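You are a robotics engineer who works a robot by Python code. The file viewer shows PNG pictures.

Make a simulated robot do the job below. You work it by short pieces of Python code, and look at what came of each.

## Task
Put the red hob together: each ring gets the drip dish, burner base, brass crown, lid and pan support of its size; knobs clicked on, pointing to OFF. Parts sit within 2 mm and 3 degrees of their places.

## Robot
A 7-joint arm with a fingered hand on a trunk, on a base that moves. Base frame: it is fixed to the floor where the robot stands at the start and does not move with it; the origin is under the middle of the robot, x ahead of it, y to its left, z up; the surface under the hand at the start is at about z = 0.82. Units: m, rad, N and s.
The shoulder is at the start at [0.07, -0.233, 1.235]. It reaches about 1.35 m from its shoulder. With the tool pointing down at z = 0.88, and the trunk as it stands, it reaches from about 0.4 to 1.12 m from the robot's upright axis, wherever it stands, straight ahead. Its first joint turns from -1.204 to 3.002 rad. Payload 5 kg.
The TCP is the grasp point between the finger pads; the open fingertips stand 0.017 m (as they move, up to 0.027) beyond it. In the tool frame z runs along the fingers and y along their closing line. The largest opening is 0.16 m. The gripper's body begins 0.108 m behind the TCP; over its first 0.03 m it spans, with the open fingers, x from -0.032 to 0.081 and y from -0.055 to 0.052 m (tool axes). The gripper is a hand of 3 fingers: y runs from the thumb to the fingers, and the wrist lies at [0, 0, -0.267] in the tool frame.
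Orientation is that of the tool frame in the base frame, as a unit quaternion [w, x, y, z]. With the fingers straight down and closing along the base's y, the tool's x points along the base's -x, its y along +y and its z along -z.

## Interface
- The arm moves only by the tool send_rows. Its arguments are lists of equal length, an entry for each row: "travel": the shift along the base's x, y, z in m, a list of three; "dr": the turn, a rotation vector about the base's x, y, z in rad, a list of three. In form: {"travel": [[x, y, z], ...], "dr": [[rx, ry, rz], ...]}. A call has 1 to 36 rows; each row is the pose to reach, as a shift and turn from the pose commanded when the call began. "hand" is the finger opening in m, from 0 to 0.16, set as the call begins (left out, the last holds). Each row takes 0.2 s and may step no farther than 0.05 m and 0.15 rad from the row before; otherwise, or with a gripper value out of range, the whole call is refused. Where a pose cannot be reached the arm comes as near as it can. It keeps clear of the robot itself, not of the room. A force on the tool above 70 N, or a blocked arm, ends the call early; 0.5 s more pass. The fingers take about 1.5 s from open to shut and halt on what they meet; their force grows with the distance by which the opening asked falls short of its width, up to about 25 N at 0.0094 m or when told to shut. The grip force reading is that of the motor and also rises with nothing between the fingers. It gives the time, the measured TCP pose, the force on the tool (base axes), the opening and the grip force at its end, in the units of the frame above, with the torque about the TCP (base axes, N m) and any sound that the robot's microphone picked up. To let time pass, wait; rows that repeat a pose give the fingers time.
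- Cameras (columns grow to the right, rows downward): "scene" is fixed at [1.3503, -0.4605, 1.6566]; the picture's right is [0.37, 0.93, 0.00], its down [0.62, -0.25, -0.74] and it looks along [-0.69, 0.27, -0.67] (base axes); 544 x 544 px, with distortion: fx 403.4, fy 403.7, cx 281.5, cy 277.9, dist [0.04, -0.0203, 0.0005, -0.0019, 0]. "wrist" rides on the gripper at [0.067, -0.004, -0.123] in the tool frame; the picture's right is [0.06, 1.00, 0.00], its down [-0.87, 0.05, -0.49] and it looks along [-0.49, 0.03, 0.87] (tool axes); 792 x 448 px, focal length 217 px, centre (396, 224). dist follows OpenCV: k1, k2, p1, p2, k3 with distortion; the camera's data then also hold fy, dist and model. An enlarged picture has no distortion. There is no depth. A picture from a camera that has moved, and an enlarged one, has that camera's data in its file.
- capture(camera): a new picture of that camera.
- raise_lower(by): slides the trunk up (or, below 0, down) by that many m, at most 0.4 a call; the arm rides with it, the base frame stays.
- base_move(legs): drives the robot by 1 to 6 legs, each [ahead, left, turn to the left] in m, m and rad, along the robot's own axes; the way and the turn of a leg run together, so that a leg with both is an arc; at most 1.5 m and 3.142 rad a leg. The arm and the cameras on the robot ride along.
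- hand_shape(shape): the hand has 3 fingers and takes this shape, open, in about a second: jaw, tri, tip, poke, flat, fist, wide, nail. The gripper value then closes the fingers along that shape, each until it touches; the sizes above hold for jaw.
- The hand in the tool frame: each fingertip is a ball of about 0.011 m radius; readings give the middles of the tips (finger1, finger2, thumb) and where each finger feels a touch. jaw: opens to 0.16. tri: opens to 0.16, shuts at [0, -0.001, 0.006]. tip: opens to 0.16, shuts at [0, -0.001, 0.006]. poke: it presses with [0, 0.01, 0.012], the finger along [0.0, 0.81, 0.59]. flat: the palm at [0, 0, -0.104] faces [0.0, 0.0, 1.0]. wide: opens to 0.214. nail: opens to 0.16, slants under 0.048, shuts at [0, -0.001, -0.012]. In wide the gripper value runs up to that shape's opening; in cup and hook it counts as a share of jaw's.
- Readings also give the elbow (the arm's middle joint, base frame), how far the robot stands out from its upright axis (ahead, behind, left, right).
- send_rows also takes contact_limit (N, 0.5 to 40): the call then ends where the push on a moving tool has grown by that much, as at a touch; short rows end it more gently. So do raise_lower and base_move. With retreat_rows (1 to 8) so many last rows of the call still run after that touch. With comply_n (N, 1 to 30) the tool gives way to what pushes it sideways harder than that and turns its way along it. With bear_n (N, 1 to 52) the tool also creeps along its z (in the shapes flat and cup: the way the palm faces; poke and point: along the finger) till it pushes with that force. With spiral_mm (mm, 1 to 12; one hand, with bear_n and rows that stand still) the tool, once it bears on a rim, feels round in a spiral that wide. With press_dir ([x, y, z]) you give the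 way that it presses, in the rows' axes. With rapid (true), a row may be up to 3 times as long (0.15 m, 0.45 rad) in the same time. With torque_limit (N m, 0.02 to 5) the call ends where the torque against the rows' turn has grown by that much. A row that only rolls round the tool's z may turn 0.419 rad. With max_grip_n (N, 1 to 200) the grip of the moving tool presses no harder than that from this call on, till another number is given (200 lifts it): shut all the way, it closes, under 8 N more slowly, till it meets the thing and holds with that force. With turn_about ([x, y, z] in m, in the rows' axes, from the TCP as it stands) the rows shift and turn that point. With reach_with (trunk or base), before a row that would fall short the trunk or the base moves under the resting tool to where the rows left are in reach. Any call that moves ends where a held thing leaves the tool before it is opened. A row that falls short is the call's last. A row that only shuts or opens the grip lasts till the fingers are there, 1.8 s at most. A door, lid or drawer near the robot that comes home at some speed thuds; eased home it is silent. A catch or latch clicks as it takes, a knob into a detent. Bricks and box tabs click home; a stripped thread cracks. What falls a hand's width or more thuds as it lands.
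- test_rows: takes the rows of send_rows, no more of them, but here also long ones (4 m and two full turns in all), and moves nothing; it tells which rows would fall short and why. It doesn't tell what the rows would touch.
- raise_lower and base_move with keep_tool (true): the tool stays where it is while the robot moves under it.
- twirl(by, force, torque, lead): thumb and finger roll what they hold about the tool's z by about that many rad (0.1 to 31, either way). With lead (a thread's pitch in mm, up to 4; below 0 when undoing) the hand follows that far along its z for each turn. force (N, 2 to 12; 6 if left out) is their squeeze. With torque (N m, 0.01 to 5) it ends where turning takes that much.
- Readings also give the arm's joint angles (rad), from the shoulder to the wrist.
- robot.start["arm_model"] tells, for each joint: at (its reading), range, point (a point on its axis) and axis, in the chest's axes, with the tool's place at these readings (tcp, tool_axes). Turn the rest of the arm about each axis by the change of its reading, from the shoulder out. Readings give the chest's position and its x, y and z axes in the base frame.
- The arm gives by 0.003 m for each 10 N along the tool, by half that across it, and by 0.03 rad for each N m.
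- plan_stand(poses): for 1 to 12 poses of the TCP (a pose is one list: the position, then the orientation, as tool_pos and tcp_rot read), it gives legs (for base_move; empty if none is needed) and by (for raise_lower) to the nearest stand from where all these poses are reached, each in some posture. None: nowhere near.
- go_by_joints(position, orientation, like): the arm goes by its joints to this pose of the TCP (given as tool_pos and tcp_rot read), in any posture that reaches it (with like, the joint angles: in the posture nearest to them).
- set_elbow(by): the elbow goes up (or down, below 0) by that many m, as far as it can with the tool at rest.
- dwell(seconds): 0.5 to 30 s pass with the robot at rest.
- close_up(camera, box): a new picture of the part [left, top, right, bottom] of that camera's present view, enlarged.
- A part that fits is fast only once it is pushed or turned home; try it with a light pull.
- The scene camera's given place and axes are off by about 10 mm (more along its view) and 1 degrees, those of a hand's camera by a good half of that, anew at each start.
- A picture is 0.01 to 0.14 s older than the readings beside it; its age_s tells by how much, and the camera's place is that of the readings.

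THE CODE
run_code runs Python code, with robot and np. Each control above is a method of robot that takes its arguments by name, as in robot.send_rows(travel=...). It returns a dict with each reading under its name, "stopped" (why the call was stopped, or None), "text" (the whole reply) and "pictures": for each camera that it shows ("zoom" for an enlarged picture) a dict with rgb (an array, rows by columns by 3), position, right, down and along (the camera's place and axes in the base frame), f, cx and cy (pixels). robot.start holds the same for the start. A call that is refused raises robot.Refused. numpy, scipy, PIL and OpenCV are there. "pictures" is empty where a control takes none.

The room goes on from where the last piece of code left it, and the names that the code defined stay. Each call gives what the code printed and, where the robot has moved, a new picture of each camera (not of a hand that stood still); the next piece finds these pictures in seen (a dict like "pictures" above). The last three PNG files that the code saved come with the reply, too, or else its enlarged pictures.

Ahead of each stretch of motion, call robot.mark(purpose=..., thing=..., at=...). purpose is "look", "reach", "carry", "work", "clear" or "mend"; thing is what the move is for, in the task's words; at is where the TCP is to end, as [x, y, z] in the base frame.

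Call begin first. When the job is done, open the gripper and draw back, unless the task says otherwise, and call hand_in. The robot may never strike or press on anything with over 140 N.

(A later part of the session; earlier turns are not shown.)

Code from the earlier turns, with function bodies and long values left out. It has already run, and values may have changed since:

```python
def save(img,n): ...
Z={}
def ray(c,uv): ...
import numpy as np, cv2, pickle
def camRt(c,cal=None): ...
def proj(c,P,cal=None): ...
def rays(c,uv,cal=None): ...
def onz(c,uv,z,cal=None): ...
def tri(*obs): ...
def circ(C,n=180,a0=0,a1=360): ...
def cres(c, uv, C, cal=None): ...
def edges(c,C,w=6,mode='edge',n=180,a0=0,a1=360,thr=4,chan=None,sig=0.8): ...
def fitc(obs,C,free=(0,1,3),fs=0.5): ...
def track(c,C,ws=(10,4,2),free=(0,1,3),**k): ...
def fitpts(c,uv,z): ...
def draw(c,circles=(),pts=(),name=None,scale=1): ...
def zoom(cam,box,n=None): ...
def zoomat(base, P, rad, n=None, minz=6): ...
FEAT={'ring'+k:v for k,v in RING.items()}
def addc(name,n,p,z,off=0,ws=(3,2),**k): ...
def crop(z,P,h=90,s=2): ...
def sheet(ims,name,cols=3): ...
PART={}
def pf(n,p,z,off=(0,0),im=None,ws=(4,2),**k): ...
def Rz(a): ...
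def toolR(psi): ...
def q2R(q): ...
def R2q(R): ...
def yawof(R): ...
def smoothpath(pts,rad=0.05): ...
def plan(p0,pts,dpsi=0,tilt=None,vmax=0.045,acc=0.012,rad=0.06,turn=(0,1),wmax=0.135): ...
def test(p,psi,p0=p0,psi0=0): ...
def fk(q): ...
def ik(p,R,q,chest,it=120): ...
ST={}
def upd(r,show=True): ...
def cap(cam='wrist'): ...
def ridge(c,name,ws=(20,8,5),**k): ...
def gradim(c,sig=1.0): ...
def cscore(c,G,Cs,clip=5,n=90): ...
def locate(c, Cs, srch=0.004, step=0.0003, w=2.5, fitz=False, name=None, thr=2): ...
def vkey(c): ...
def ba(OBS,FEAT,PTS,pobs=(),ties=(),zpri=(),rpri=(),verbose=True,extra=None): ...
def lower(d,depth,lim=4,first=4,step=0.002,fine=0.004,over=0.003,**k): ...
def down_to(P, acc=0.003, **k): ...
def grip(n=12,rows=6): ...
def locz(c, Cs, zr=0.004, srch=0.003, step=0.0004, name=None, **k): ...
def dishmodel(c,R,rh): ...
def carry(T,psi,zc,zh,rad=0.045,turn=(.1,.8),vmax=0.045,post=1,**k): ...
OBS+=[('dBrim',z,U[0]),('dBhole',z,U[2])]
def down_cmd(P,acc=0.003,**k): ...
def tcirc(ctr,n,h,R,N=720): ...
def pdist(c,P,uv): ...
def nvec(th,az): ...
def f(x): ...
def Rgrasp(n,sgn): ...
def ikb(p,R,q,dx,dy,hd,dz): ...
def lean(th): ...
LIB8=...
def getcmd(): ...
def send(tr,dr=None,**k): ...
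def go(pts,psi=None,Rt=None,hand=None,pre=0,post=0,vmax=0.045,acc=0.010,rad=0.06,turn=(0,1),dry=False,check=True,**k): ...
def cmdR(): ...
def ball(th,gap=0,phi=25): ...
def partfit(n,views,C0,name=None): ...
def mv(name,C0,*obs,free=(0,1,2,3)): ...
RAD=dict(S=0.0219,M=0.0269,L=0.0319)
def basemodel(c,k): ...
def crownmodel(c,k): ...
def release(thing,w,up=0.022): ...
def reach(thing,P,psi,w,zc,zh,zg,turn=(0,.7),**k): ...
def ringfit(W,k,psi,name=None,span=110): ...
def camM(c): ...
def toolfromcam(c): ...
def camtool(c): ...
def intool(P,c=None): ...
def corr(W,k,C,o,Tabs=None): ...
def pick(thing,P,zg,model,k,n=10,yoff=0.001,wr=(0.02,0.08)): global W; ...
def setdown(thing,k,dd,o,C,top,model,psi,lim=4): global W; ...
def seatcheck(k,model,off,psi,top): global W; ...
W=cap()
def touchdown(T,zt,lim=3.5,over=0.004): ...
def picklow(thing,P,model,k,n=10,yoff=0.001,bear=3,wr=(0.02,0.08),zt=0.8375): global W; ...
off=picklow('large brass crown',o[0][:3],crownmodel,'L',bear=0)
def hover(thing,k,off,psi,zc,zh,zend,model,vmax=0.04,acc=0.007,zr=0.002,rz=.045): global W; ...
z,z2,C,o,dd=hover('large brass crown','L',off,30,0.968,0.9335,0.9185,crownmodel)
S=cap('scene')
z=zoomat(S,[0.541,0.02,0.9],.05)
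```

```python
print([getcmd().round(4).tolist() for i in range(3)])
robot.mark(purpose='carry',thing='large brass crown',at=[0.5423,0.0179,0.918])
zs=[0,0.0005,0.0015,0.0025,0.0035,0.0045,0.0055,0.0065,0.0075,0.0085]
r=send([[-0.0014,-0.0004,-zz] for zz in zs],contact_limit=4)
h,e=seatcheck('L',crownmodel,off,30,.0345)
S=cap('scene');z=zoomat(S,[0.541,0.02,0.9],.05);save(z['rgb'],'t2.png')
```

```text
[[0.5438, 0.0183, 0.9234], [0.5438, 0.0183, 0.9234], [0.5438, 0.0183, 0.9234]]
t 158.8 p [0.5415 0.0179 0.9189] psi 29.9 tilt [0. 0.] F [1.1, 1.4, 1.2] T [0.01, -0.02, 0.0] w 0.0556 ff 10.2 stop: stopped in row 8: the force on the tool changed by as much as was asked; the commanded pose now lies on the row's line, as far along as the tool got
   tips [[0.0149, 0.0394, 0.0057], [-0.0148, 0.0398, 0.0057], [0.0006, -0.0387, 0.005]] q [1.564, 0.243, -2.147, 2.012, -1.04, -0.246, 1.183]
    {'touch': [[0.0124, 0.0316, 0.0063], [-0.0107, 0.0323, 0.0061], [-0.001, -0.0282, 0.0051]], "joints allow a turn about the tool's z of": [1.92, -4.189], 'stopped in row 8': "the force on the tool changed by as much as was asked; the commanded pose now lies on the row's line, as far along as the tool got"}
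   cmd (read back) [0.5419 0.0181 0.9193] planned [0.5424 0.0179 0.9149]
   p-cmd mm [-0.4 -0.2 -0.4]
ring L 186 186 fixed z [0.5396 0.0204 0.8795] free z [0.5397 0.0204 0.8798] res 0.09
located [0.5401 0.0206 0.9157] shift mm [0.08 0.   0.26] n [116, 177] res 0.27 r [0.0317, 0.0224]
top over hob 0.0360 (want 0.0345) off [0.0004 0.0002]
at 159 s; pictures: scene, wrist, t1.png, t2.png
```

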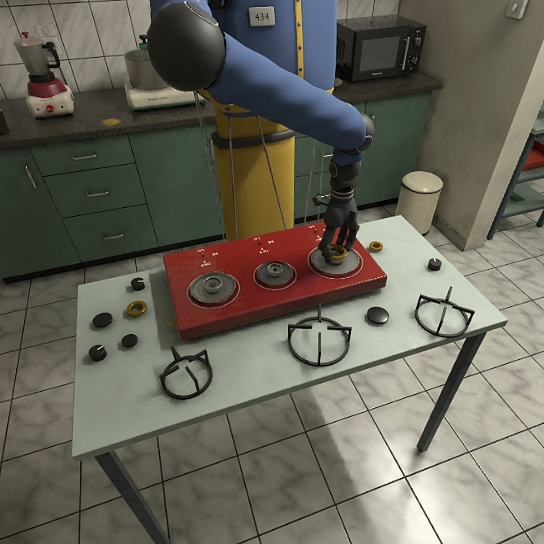

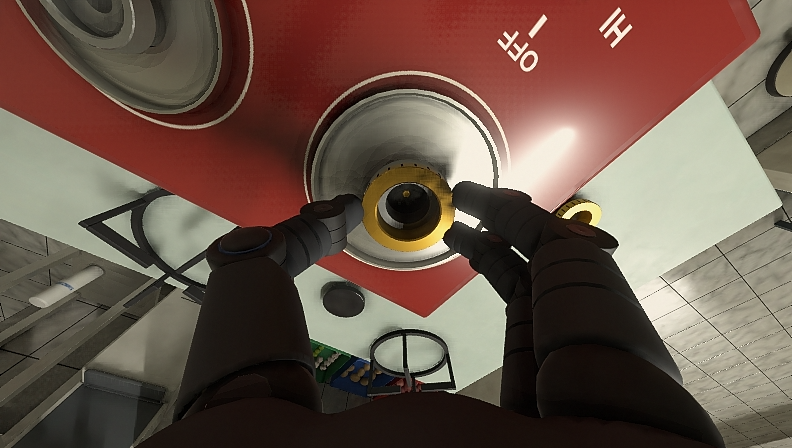

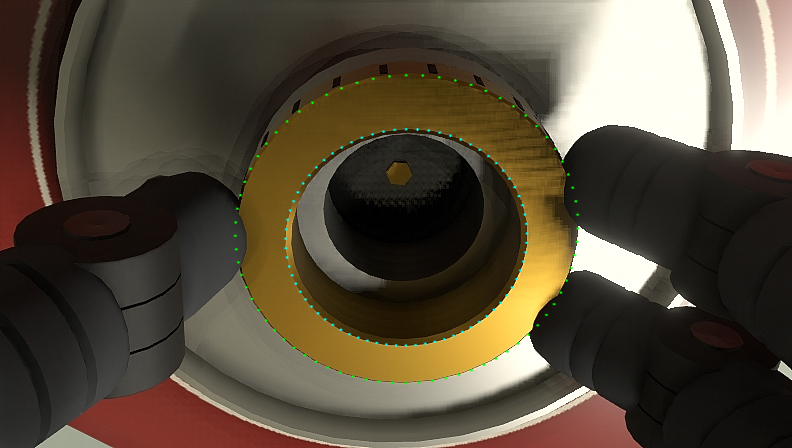

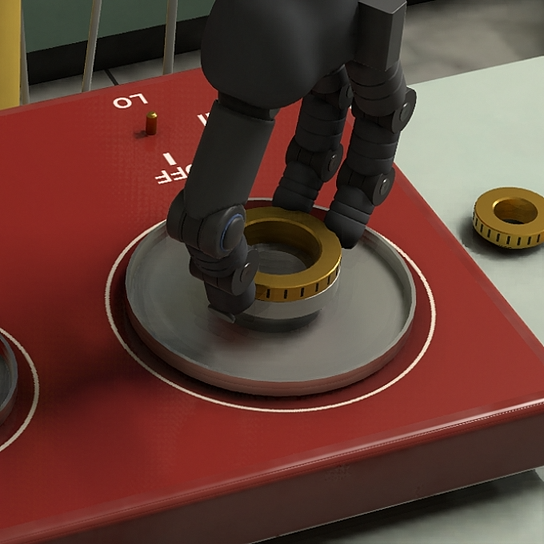

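```python
LIB8b=LIB8.replace("old=ST['cmd']+tr[-1];getcmd();print('   cmd (read back)',ST['cmd'],'planned',old)","old=ST['cmd']+tr[-1];rb=getcmd().copy();ST['cmd'][:2]=rb[:2] if np.linalg.norm(rb[:2]-old[:2])>0.002 else old[:2]+0.3*(rb[:2]-old[:2]);print('   cmd (read back)',rb,'planned',old)")
assert LIB8b!=LIB8;exec(LIB8b)
ST['cmd'][:2]=[0.5419,0.0181]
r=release('large brass crown',0.076)
cS=PART['cS'];cS[2]=0.8335
r=reach('small brass crown',cS,80,0.060,0.955,0.866,0.8375)
W=cap();z=zoomat(W,cS,.04,'w22')
o,U=locz(z,crownmodel(cS,'S'),zr=0.001,srch=0.003,w=2.5,name='t2');print(intool(o[0]))
S=cap('scene');z=zoomat(S,[0.541,0.02,0.9],.05);save(z['rgb'],'t1.png')
assert np.linalg.norm(o[0][:2]-cS[:2])<0.003
off=picklow('small brass crown',o[0][:3],crownmodel,'S',bear=0)
```

```text
t 161.0 p [0.5411 0.0203 0.9409] psi 29.9 tilt [ 0.14 -0.08] F [0.2, -0.4, -0.3] T [0.0, -0.01, 0.01] w 0.0754 ff 0.1 stop: None
   tips [[0.0147, 0.0481, 0.0052], [-0.0148, 0.0484, 0.0059], [-0.0001, -0.05, 0.0046]] q [1.59, 0.25, -2.126, 2.039, -1.061, -0.227, 1.204]
    {"joints allow a turn about the tool's z of": [1.92, -4.363]}
   p-cmd mm [-0.8  2.2 -0.4]
t 164.7 p [0.4741 0.209  0.8673] psi 79.8 tilt [0.5  0.12] F [0.4, 0.1, -0.3] T [0.02, -0.04, -0.03] w 0.0599 ff 0.0 stop: None
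   tips [[0.0154, 0.0417, 0.0057], [-0.0152, 0.0408, 0.0076], [0.0002, -0.0418, 0.0053]] q [1.48, -0.138, -2.161, 1.803, -1.018, -0.218, 0.513]
    {"joints allow a turn about the tool's z of": [2.618, -3.665]}
   p-cmd mm [-0.6 -0.7  1.3]
located [0.4735 0.2104 0.8331] shift mm [-0.16  0.97 -1.45] n [180, 180] res 0.56 r [0.0217, 0.0125]
[-0.0016  0.001   0.0338]
t 167.5 p [0.4723 0.2091 0.8386] psi 79.8 tilt [0.5  0.12] F [-0.6, 0.0, -0.2] T [-0.01, 0.03, 0.01] w 0.0601 ff 0.0 stop: stopped in row 11: the force on the tool changed by as much as was asked; the commanded pose now lies on the row's line, as far along as the tool got
   tips [[0.0154, 0.0417, 0.0057], [-0.016, 0.0411, 0.0056], [0.0002, -0.0418, 0.0053]] q [1.442, -0.143, -2.183, 1.763, -1.0, -0.237, 0.485]
    {"joints allow a turn about the tool's z of": [2.618, -3.665], 'stopped in row 11': "the force on the tool changed by as much as was asked; the commanded pose now lies on the row's line, as far along as the tool got"}
   cmd (read back) [0.4745 0.2101 0.8387] planned [0.4745 0.2103 0.833 ]
   p-cmd mm [-2.2 -1.1 -0.1]
t 169.2 p [0.4724 0.209  0.8387] psi 79.8 tilt [0.41 0.04] F [1.1, -0.2, 0.0] T [-0.03, -0.06, -0.01] w 0.0355 ff 10.2 stop: None
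   tips [[0.0148, 0.0293, 0.0061], [-0.0145, 0.0274, 0.0063], [-0.0002, -0.0294, 0.0049]] q [1.442, -0.145, -2.183, 1.765, -1.002, -0.239, 0.485]
    {'mean force': [-0.01, 0.17, 0.6], 'touch': [[0.01, 0.0225, 0.0059], [-0.0116, 0.0212, 0.0063], [0.0003, -0.0203, 0.0059]], "joints allow a turn about the tool's z of": [2.618, -3.665]}
   p-cmd mm [-2.1 -1.2 -0. ]
located [0.4723 0.2111 0.8335] shift mm [ 0.15 -0.81  1.44] n [150, 180] res 0.50 r [0.0216, 0.0125]
off [-0.0013  0.0024  0.0055]
at 169 s; pictures: scene, wrist, t2.png, t1.png, t3.png
```

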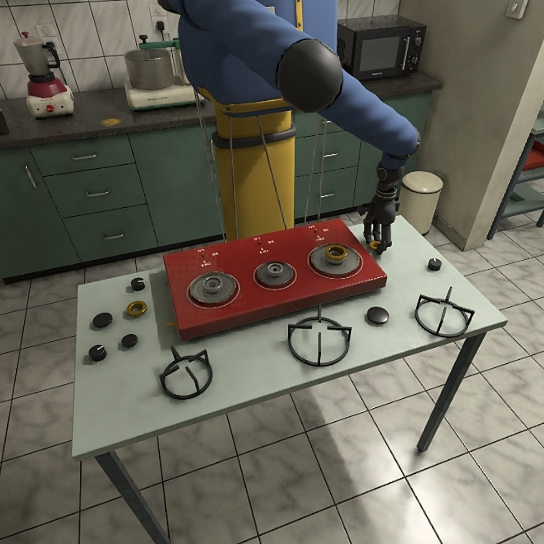

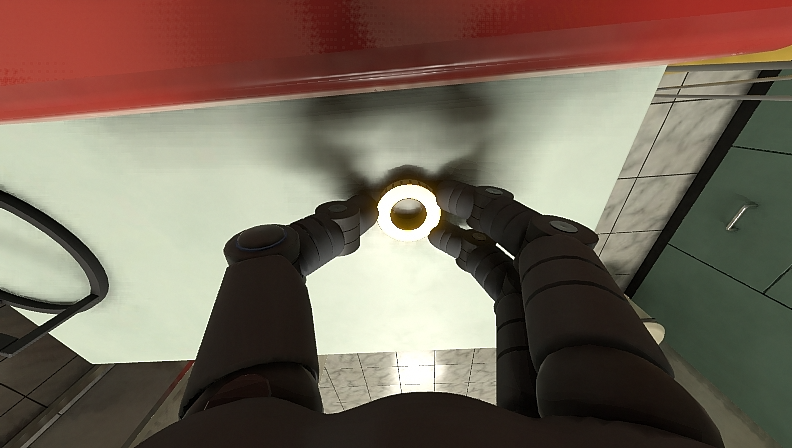

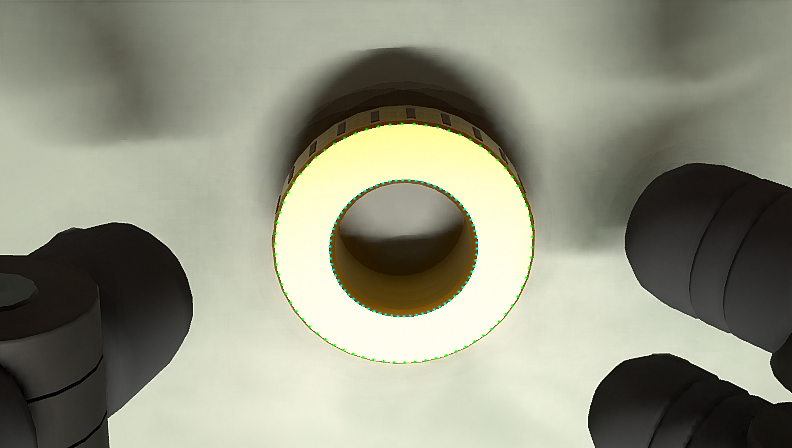

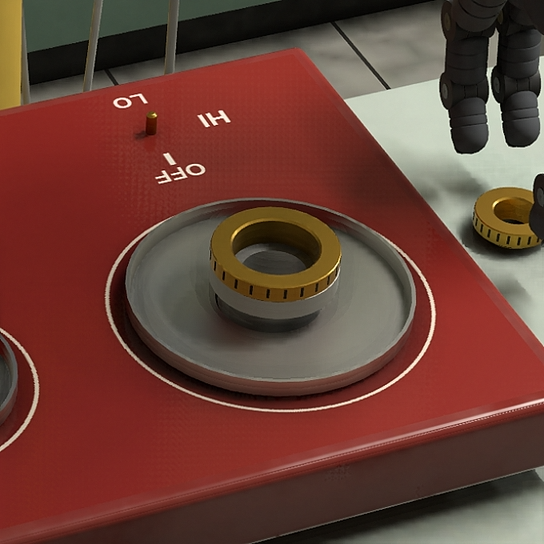

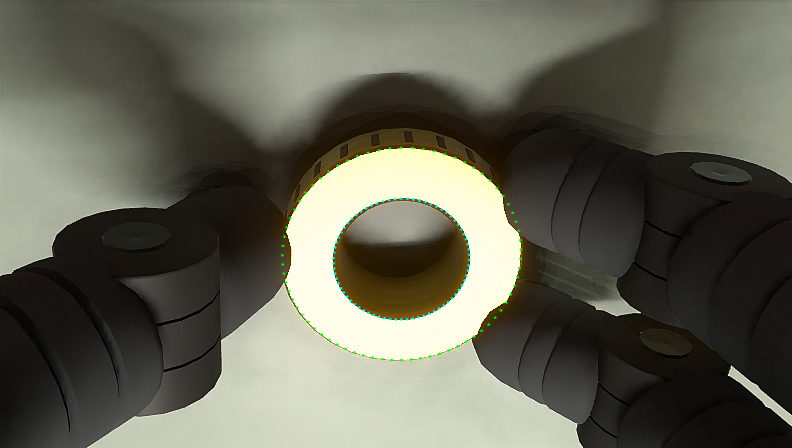

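```python
def crownmodel(c,k): R=RAD[k];return [[c[0],c[1],c[2],R-0.00035],[c[0],c[1],c[2],R-0.00945]]
off=np.array([-0.0009,0.0024,0.0047])
z,z2,C,o,dd=hover('small brass crown','S',off,35,0.968,0.9335,0.9185,crownmodel,rz=.04)
draw(z2,o+[[C[0],C[1],C[2]+.0265,.0219],[C[0],C[1],C[2]+.0265,.018]],name='t1')
```

```text
t 174.2 p [ 0.5351 -0.1709  0.9332] psi 35.3 tilt [-0.03  0.11] F [0.4, 0.2, -0.9] T [0.0, 0.03, 0.0] w 0.0355 ff 10.0 stop: None
   tips [[0.0148, 0.0293, 0.0061], [-0.0145, 0.0274, 0.0063], [-0.0002, -0.0294, 0.0049]] q [1.587, 0.627, -2.183, 2.166, -1.049, -0.316, 0.836]
    {'touch': [[0.0091, 0.0222, 0.0061], [-0.011, 0.0212, 0.0063], [0.0001, -0.0192, 0.0044]], "joints allow a turn about the tool's z of": [2.094, -3.84]}
   p-cmd mm [ 0.8  1.8 -0.3]
ring S 207 207 fixed z [ 0.5337 -0.1711  0.8795] free z [ 0.5337 -0.1711  0.8805] res 0.08
located [ 0.5343 -0.1702  0.9298] shift mm [-0.12 -0.21  0.61] n [122, 180] res 0.31 r [0.0215, 0.0125]
d [-0.0006 -0.0009] e [0.0006 0.0008] rel [-0.0001 -0.0003] abs [-0.0002 -0.0001] in tool [-0.0012  0.0024  0.0051]
correction [-0.0002 -0.0002]
at 174 s; pictures: scene, wrist, t1.png
```

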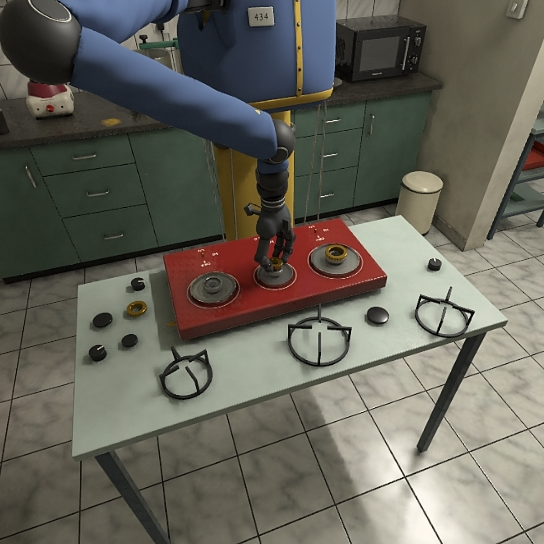

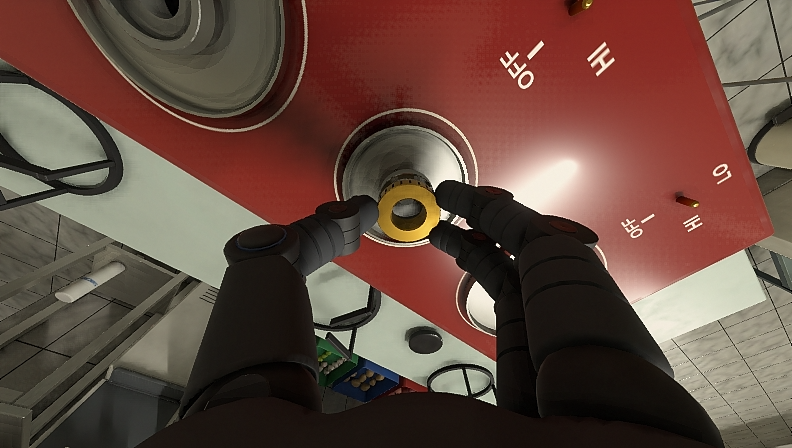

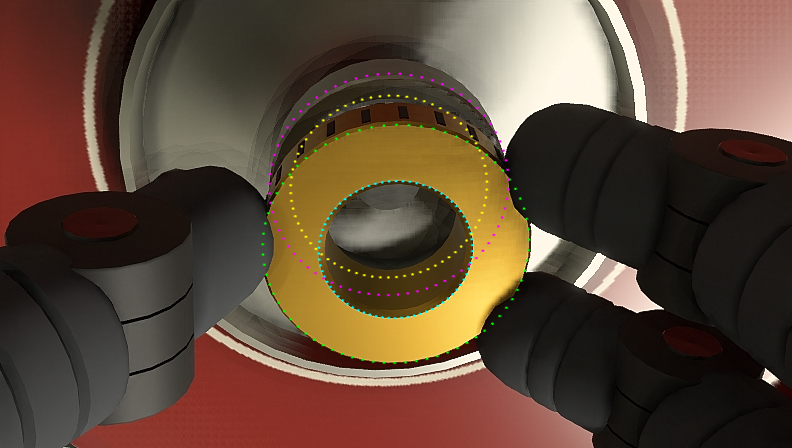

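```python
h,e=setdown('small brass crown','S',dd+[0,-0.0001],o,C,0.035,crownmodel,35,lim=5)
S=cap('scene');z=zoomat(S,[0.534,-0.17,0.9],.05);save(z['rgb'],'t2.png')
```

```text
t 177.7 p [ 0.5347 -0.1721  0.9194] psi 35.3 tilt [-0.03  0.11] F [-0.6, 0.6, 1.6] T [0.03, 0.03, -0.03] w 0.0354 ff 9.6 stop: stopped in row 14: the force on the tool changed by as much as was asked; the commanded pose now lies on the row's line, as far along as the tool got
   tips [[0.0148, 0.0293, 0.0061], [-0.0145, 0.0274, 0.0063], [-0.0002, -0.0294, 0.0049]] q [1.562, 0.627, -2.185, 2.145, -1.038, -0.332, 0.817]
    {'touch': [[0.0096, 0.0223, 0.0062], [-0.0117, 0.0215, 0.0063], [-0.0012, -0.0195, 0.0052]], "joints allow a turn about the tool's z of": [2.269, -3.84], 'stopped in row 14': "the force on the tool changed by as much as was asked; the commanded pose now lies on the row's line, as far along as the tool got"}
   cmd (read back) [ 0.5338 -0.1726  0.9184] planned [ 0.5341 -0.173   0.9155]
   p-cmd mm [0.7 0.8 1. ]
ring S 193 193 fixed z [ 0.535  -0.1706  0.8795] free z [ 0.535  -0.1706  0.8791] res 0.13
located [ 0.5355 -0.1707  0.9149] shift mm [-0.54 -0.22  1.04] n [136, 158] res 0.27 r [0.0215, 0.0125]
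top over hob 0.0357 (want 0.0350) off [ 0.0006 -0.    ]
at 178 s; pictures: scene, wrist, t1.png, t2.png
```

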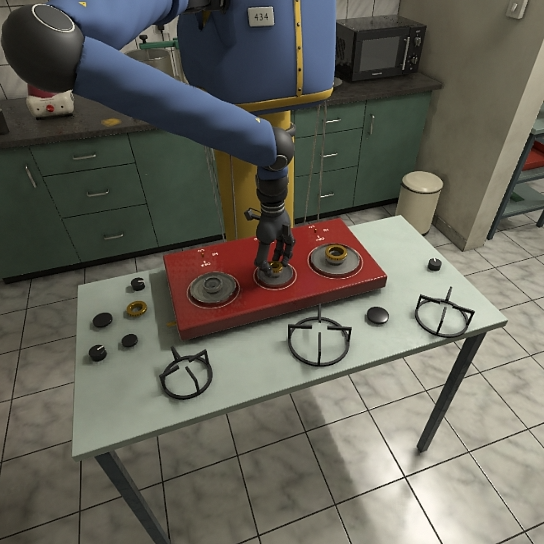

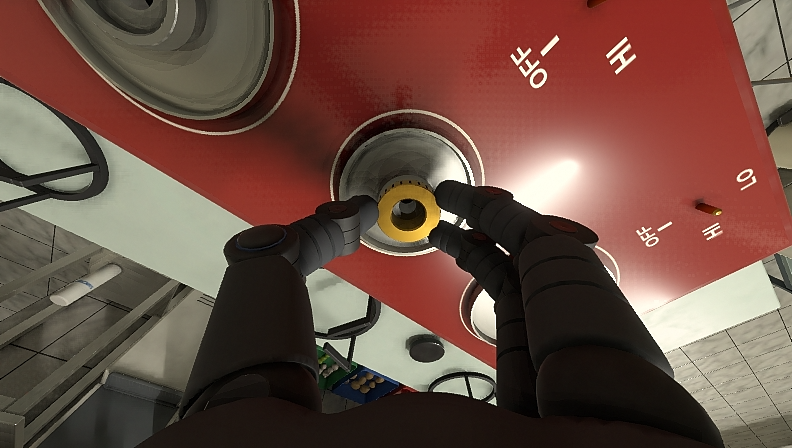

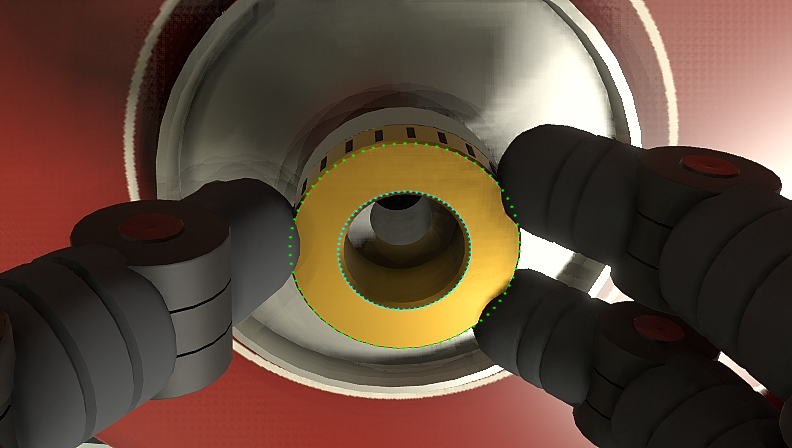

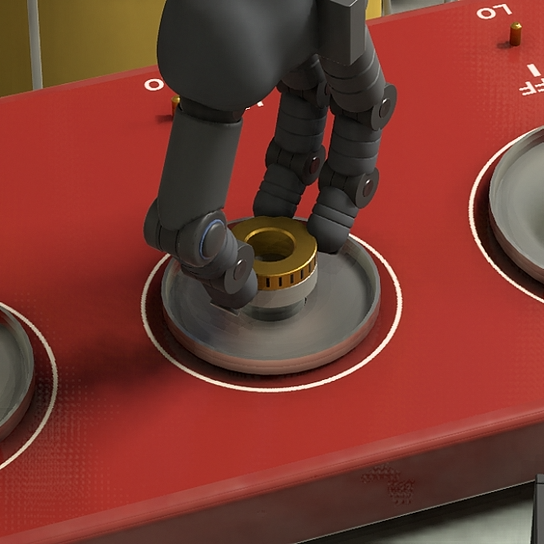

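```python
cM=mv('cM top',[.469,-.56,.8335,.027],('s0cM',(360,360),[(413,560),(560,453),(657,510),(505,621)]),('w19cM',(0,0),[(222,175),(305,90),(535,300),(445,388)]))
lM=mv('lM edge',[.477,-.652,.831,.025],('s0lM',(360,0),[(420,190),(565,86),(648,140),(500,247)]),('w19lM',(792,0),[(1005,165),(1075,104),(1330,320),(1265,382),(1260,195)]))
mv('lM bottom',lM-[0,0,.006,0],('w19lM',(792,0),[(1370,310),(1290,175),(1180,112)]),free=(2,))
cM[2]=0.8335
r=release('small brass crown',0.056)
r=reach('medium brass crown',cM,-45,0.070,0.955,0.866,0.8375)
W=cap();z=zoomat(W,cM,.04,'w23');W23=W
o,U=locz(z,crownmodel(cM,'M'),zr=0.001,srch=0.003,w=2.5,name='t2');print(intool(o[0]))
for n in ['lM','lS','k1','k2']: zoomat(W,PART[n][:3]+[0,-.004,.003],.04,'w23'+n)
S=cap('scene');z=zoomat(S,[0.534,-0.17,0.9],.05);save(z['rgb'],'t1.png')
assert np.linalg.norm(o[0][:2]-cM[:2])<0.003
off=picklow('medium brass crown',o[0][:3],crownmodel,'M',bear=0)
```

```text
cM top [ 0.4688 -0.5626  0.8346  0.0267] 8.3
lM edge [ 0.4763 -0.653   0.8333  0.0247] 3.9
lM bottom [ 0.4763 -0.653   0.8265  0.0247] 2.1
t 180.1 p [ 0.5358 -0.1714  0.9397] psi 35.3 tilt [-0.03  0.11] F [0.0, -0.1, 0.2] T [0.03, 0.0, -0.05] w 0.0558 ff 0.0 stop: None
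   tips [[0.015, 0.0396, 0.0062], [-0.0141, 0.0381, 0.0074], [-0.0001, -0.0405, 0.0056]] q [1.588, 0.635, -2.171, 2.171, -1.065, -0.311, 0.838]
    {"joints allow a turn about the tool's z of": [2.094, -3.84]}
   p-cmd mm [ 1.8  1.5 -0.7]
t 184.1 p [ 0.4691 -0.5619  0.8658] psi -45.0 tilt [0. 0.] F [0.9, -0.3, -0.4] T [-0.04, 0.01, 0.01] w 0.0695 ff 0.2 stop: None
   tips [[0.015, 0.0452, 0.0054], [-0.0149, 0.0455, 0.006], [0.0, -0.0471, 0.0051]] q [1.491, 1.374, -2.199, 1.995, -0.915, -0.291, 1.314]
    {"joints allow a turn about the tool's z of": [1.745, -4.363]}
   p-cmd mm [ 0.3  0.7 -0.2]
located [ 0.4687 -0.5602  0.836 ] shift mm [-0.38  0.33  1.46] n [158, 98] res 0.34 r [0.0266, 0.0174]
[ 0.0005 -0.0005  0.0298]
t 186.8 p [ 0.4678 -0.5613  0.8389] psi -45.1 tilt [ 0.11 -0.04] F [1.1, 0.0, -0.3] T [0.02, -0.02, -0.03] w 0.0698 ff 0.0 stop: stopped in row 11: the force on the tool changed by as much as was asked; the commanded pose now lies on the row's line, as far along as the tool got
   tips [[0.015, 0.0452, 0.0054], [-0.0151, 0.0462, 0.0066], [0.0, -0.0471, 0.0051]] q [1.367, 1.353, -2.124, 1.953, -0.867, -0.307, 1.29]
    {"joints allow a turn about the tool's z of": [1.745, -4.189], 'stopped in row 11': "the force on the tool changed by as much as was asked; the commanded pose now lies on the row's line, as far along as the tool got"}
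   cmd (read back) [ 0.4677 -0.5609  0.8377] planned [ 0.468 -0.561  0.833]
   p-cmd mm [-0.1 -0.4  1.2]
t 188.9 p [ 0.4679 -0.5612  0.8388] psi -45.0 tilt [ 0.06 -0.15] F [-0.7, 0.3, 0.7] T [-0.01, -0.02, 0.05] w 0.045 ff 10.0 stop: None
   tips [[0.0151, 0.0332, 0.0061], [-0.0152, 0.0347, 0.006], [0.0001, -0.0344, 0.0056]] q [1.367, 1.353, -2.124, 1.953, -0.867, -0.307, 1.29]
    {'mean force': [-0.1, -0.07, 0.19], 'touch': [[0.0111, 0.0251, 0.0054], [-0.0128, 0.0259, 0.0073], [0.001, -0.0247, 0.0058]], "joints allow a turn about the tool's z of": [1.745, -4.189]}
   p-cmd mm [-0.  -0.3  1.1]
located [ 0.4695 -0.561   0.8351] shift mm [-0.28  0.12  0.13] n [119, 102] res 0.37 r [0.0266, 0.0174]
off [-0.0009  0.0015  0.0033]
at 189 s; pictures: scene, wrist, t2.png, t1.png, t3.png
```

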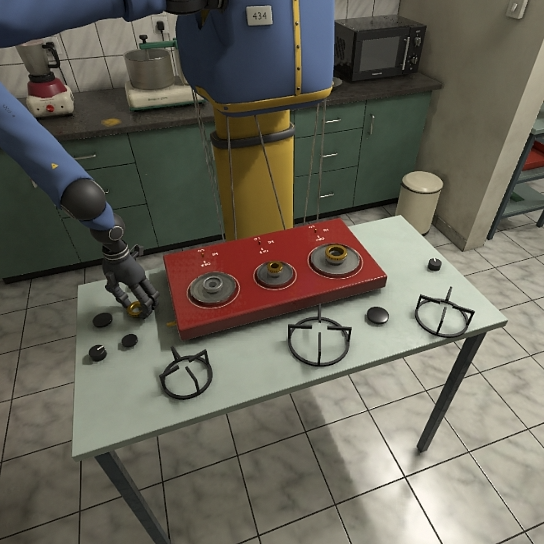

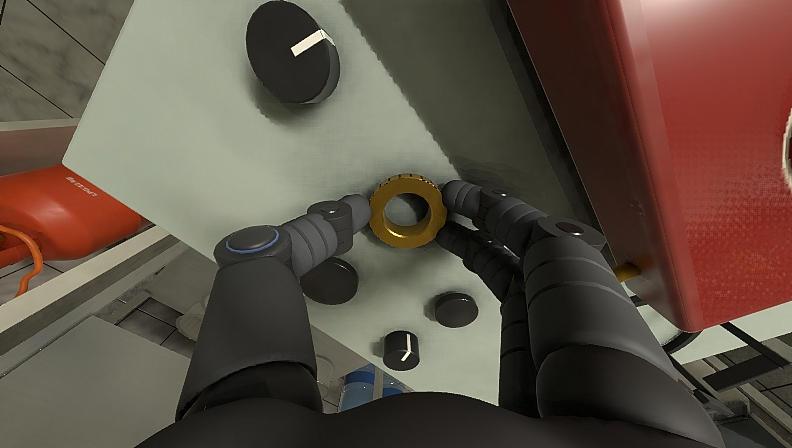

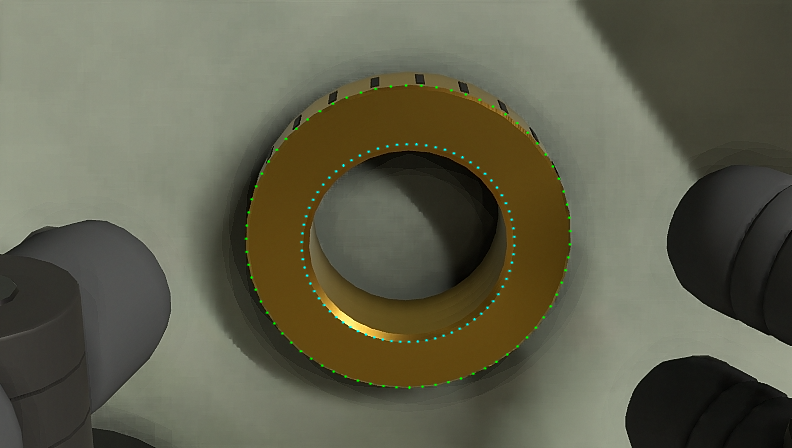

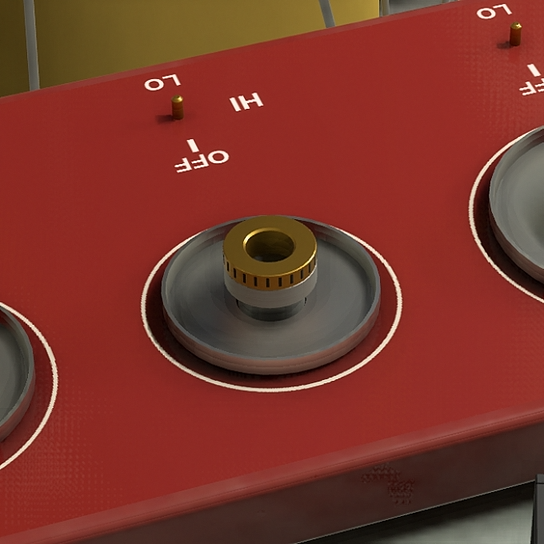

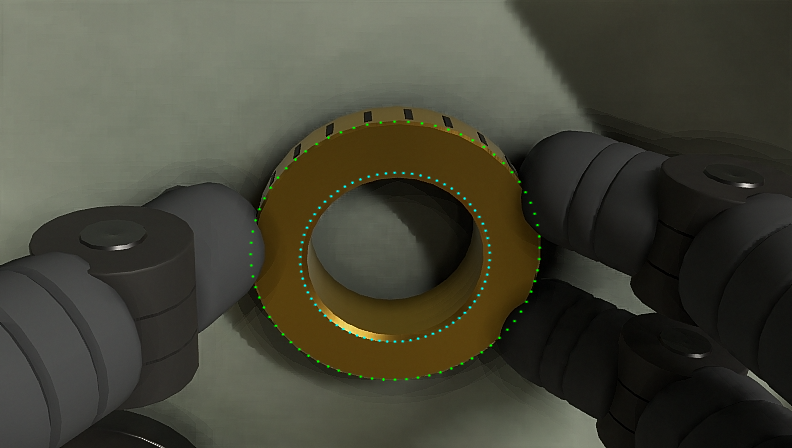

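```python
def slide(P,zt,c):
    t=camRt(c)[1];p,R=camtool(c);v=np.array(P[:3])-t;a=R.T@(t-p);b=R.T@v;return t+v*(zt-a[2])/b[2]
off=intool(slide(o[0],0.0043,W));print(off)
z,z2,C,o,dd=hover('medium brass crown','M',off,-25,0.968,0.9335,0.9185,crownmodel,rz=.04)
o[0][:3]=(o[0][:3]+slide(o[0],0.0043,W))/2;dd=corr(W,'M',C,o[0]);print(dd)
draw(z2,o+[[C[0],C[1],C[2]+.0265,.0269],[C[0],C[1],C[2]+.0265,.023]],name='t3')
assert np.linalg.norm(dd)<0.003
h,e=setdown('medium brass crown','M',dd,o,C,0.035,crownmodel,-25,lim=5)
S=cap('scene');z=zoomat(S,[0.527,-0.35,0.9],.05);save(z['rgb'],'t2.png')
```

```text
[-0.0007  0.0017  0.0043]
t 192.2 p [ 0.5257 -0.3479  0.9366] psi -24.7 tilt [ 0.09 -0.14] F [0.3, -0.5, -1.0] T [-0.02, 0.0, -0.03] w 0.045 ff 9.5 stop: None
   tips [[0.0151, 0.0332, 0.0061], [-0.0152, 0.0347, 0.006], [0.0001, -0.0344, 0.0056]] q [1.452, 1.052, -2.005, 2.157, -1.14, -0.344, 1.477]
    {'touch': [[0.0107, 0.0252, 0.0055], [-0.0123, 0.0258, 0.007], [0.001, -0.0252, 0.0043]], "joints allow a turn about the tool's z of": [1.571, -4.538]}
   p-cmd mm [0.3 3.8 3.1]
ring M 205 205 fixed z [ 0.527  -0.3508  0.8794] free z [ 0.527  -0.3508  0.8792] res 0.09
located [ 0.5284 -0.3482  0.9312] shift mm [ 0.1   0.09 -0.17] n [107, 161] res 0.28 r [0.0265, 0.0175]
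d [-0.0014 -0.0026] e [0.0005 0.0033] rel [-0.0011 -0.0003] abs [-0.0009  0.0003] in tool [-0.0017  0.0018  0.0045]
correction [-0.001  -0.0001]
d [-0.0014 -0.0026] e [0.0005 0.0033] rel [-0.001  -0.0003] abs [-0.0009  0.0003] in tool [-0.0017  0.0017  0.0044]
[-0.001  -0.0001]
t 195.3 p [ 0.5252 -0.3503  0.9182] psi -24.7 tilt [ 0.2  -0.16] F [1.2, -0.7, 1.5] T [0.02, -0.04, -0.01] w 0.0458 ff 10.0 stop: stopped in row 13: the force on the tool changed by as much as was asked; the commanded pose now lies on the row's line, as far along as the tool got
   tips [[0.0151, 0.0332, 0.0061], [-0.0152, 0.0347, 0.006], [0.0001, -0.0344, 0.0056]] q [1.422, 1.049, -2.005, 2.136, -1.115, -0.361, 1.454]
    {'touch': [[0.0122, 0.0249, 0.0058], [-0.0125, 0.0264, 0.0056], [0.0009, -0.0258, 0.0057]], "joints allow a turn about the tool's z of": [1.571, -4.538], 'stopped in row 13': "the force on the tool changed by as much as was asked; the commanded pose now lies on the row's line, as far along as the tool got"}
   cmd (read back) [ 0.5243 -0.3518  0.9192] planned [ 0.5244 -0.3519  0.9125]
   p-cmd mm [ 0.8  1.5 -1. ]
ring M 195 195 fixed z [ 0.5266 -0.3515  0.8794] free z [ 0.5265 -0.3515  0.8789] res 0.09
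located [ 0.5271 -0.3502  0.915 ] shift mm [-0.03  0.15  0.33] n [112, 135] res 0.26 r [0.0265, 0.0175]
top over hob 0.0360 (want 0.0350) off [0.0006 0.0013]
at 195 s; pictures: scene, wrist, t3.png, t1.png, t2.png
```

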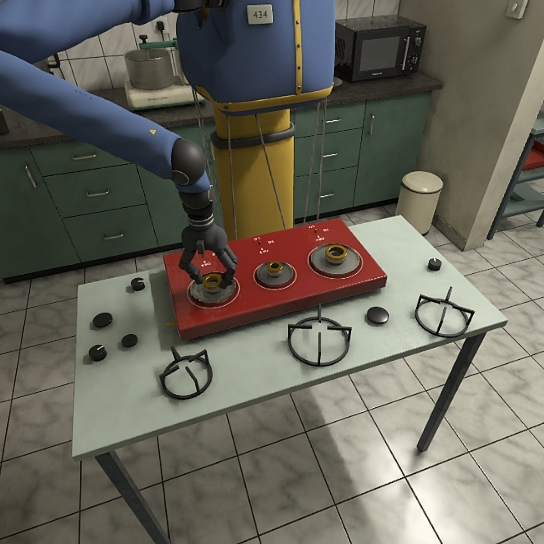

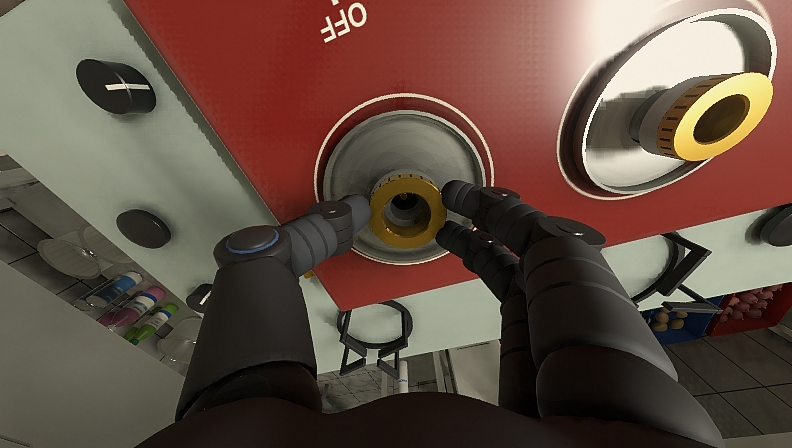

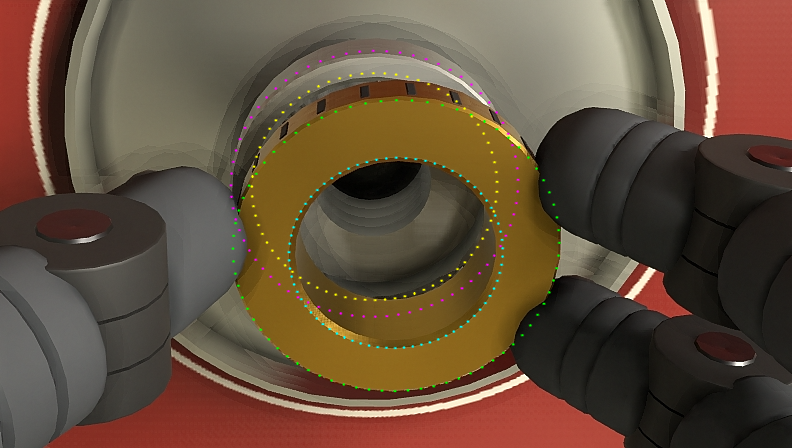

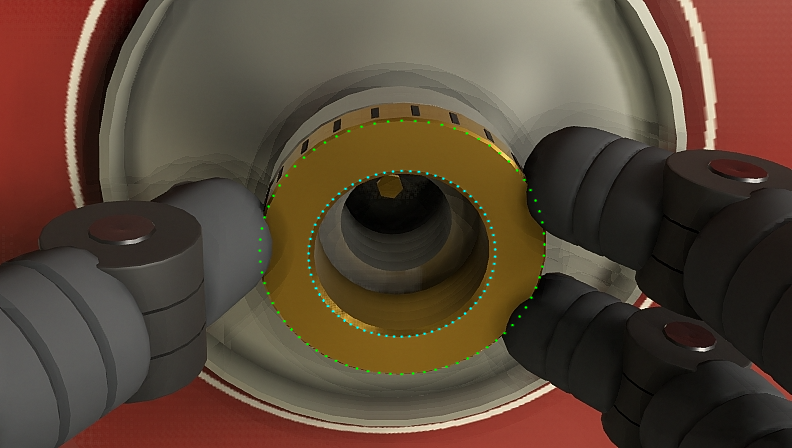

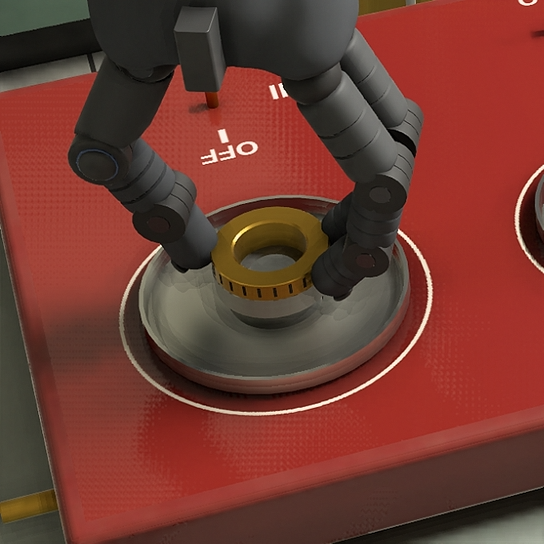

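```python
robot.mark(purpose='carry',thing='medium brass crown',at=[0.524,-0.353,0.9192])
r=send([[-0.0003,-0.0007,0],[-0.0005,-0.0013,0],[-0.0005,-0.0013,0]],contact_limit=5)
h,e=seatcheck('M',crownmodel,np.array([-0.0017,0.0017,0.0044]),-25,.035)
sheet([np.clip((Z['w23'+n]['rgb']/255.)**0.6*255,0,255).astype(np.uint8) for n in ['lM','lS','k1','k2']],'t2',2)
```

```text
t 196.1 p [ 0.5242 -0.3519  0.9188] psi -24.7 tilt [ 0.2  -0.16] F [0.6, 0.4, -1.1] T [-0.01, 0.02, 0.04] w 0.0452 ff 9.9 stop: None
   tips [[0.0151, 0.0332, 0.0061], [-0.0152, 0.0347, 0.006], [0.0001, -0.0344, 0.0056]] q [1.422, 1.054, -2.005, 2.136, -1.115, -0.361, 1.45]
    {'touch': [[0.0128, 0.0256, 0.0065], [-0.0119, 0.0258, 0.0061], [0.0016, -0.0253, 0.0055]], "joints allow a turn about the tool's z of": [1.571, -4.538]}
   p-cmd mm [ 0.3  1.2 -0.4]
ring M 196 196 fixed z [ 0.5273 -0.3503  0.8794] free z [ 0.5274 -0.3504  0.8804] res 0.09
located [ 0.5275 -0.351   0.9166] shift mm [-0.1  -0.13  0.18] n [103, 156] res 0.22 r [0.0265, 0.0174]
top over hob 0.0362 (want 0.0350) off [ 0.0001 -0.0006]
at 196 s; pictures: scene, wrist, t1.png, t2.png
```

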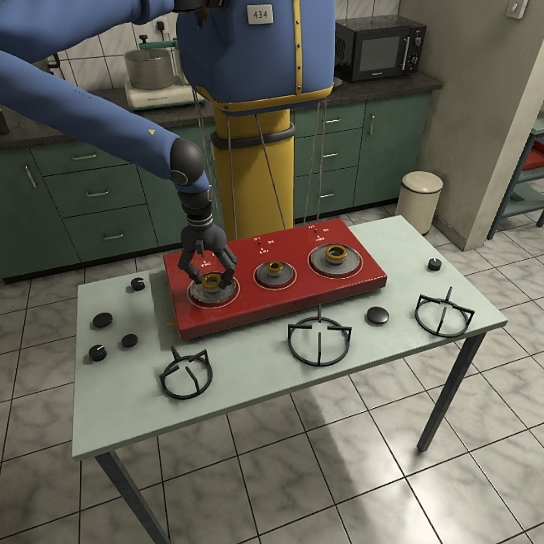

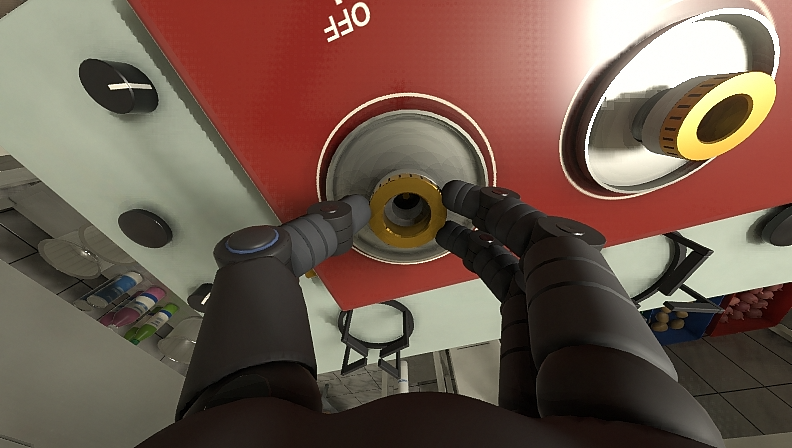

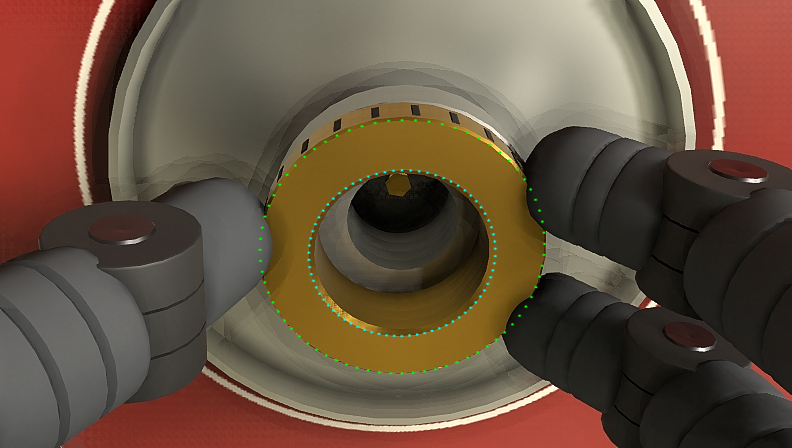

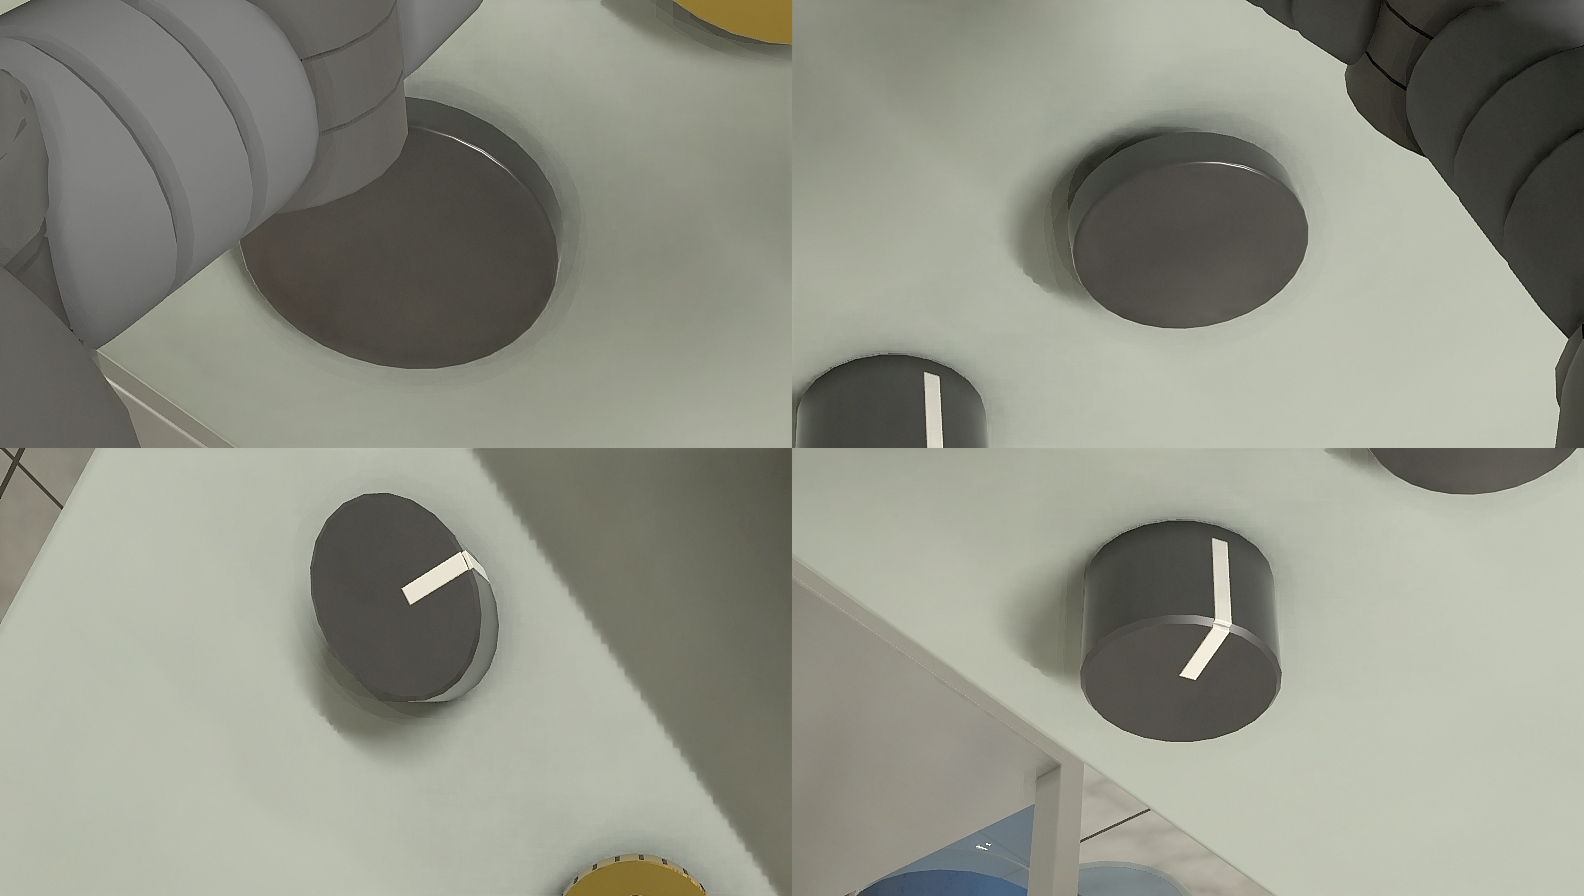

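```python
lS=mv('lS edge',[.578,-.592,.8325,.02],('s0lS',(720,0),[(797,185),(920,97),(990,150),(865,241)]),('w23lS',(792,0),[(1073,250),(1205,162),(1308,230),(1180,328)]))
mv('lS bottom',lS-[0,0,.006,0],('w23lS',(792,0),[(1195,131),(1270,155),(1110,155)]),free=(2,))
LR=dict(S=0.0199,M=0.0249,L=0.0299)
def lidmodel(c,k):
    a=ST['psi']+180
    return [[c[0],c[1],c[2],LR[k]-0.0001],[c[0],c[1],c[2]-0.0062,LR[k],a-50,a+50]]
lM[2]=0.8328
r=release('medium brass crown',0.066)
r=reach('medium lid',lM,-40,0.066,0.955,0.864,0.837)
W=cap();z=zoomat(W,lM,.04,'w24')
o,U=locz(z,lidmodel(lM,'M'),zr=0.001,srch=0.003,w=2.5,name='t2');print(intool(o[0]))
S=cap('scene');z=zoomat(S,[0.527,-0.35,0.9],.05);save(z['rgb'],'t1.png')
```

```text
lS edge [ 0.5787 -0.5917  0.8323  0.0197] 5.9
lS bottom [ 0.5787 -0.5917  0.8248  0.0197] 0.4
t 198.4 p [ 0.523  -0.3533  0.9412] psi -24.7 tilt [ 0.2  -0.16] F [0.3, 0.7, -0.4] T [-0.01, -0.02, 0.02] w 0.0653 ff 0.1 stop: None
   tips [[0.015, 0.0434, 0.0059], [-0.015, 0.0437, 0.0057], [-0.0006, -0.0451, 0.005]] q [1.449, 1.072, -1.988, 2.169, -1.154, -0.342, 1.471]
    {"joints allow a turn about the tool's z of": [1.571, -4.538]}
   p-cmd mm [-0.9 -0.2  0. ]
t 201.5 p [ 0.4741 -0.6524  0.8632] psi -39.9 tilt [ 0.11 -0.04] F [0.7, 1.0, -0.3] T [-0.01, -0.03, -0.01] w 0.0651 ff 0.0 stop: None
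   tips [[0.015, 0.0434, 0.0059], [-0.015, 0.0437, 0.0057], [-0.0006, -0.0451, 0.005]] q [1.395, 1.449, -2.079, 1.848, -0.909, -0.201, 1.037]
    {"joints allow a turn about the tool's z of": [1.92, -4.014]}
   p-cmd mm [-2.2  0.6 -0.8]
located [ 0.4771 -0.6525  0.8323] shift mm [-0.23  0.09  0.53] n [159, 158] res 0.26 r [0.0248, 0.0249]
[-0.0017  0.0007  0.0313]
at 201 s; pictures: scene, wrist, t2.png, t1.png
```

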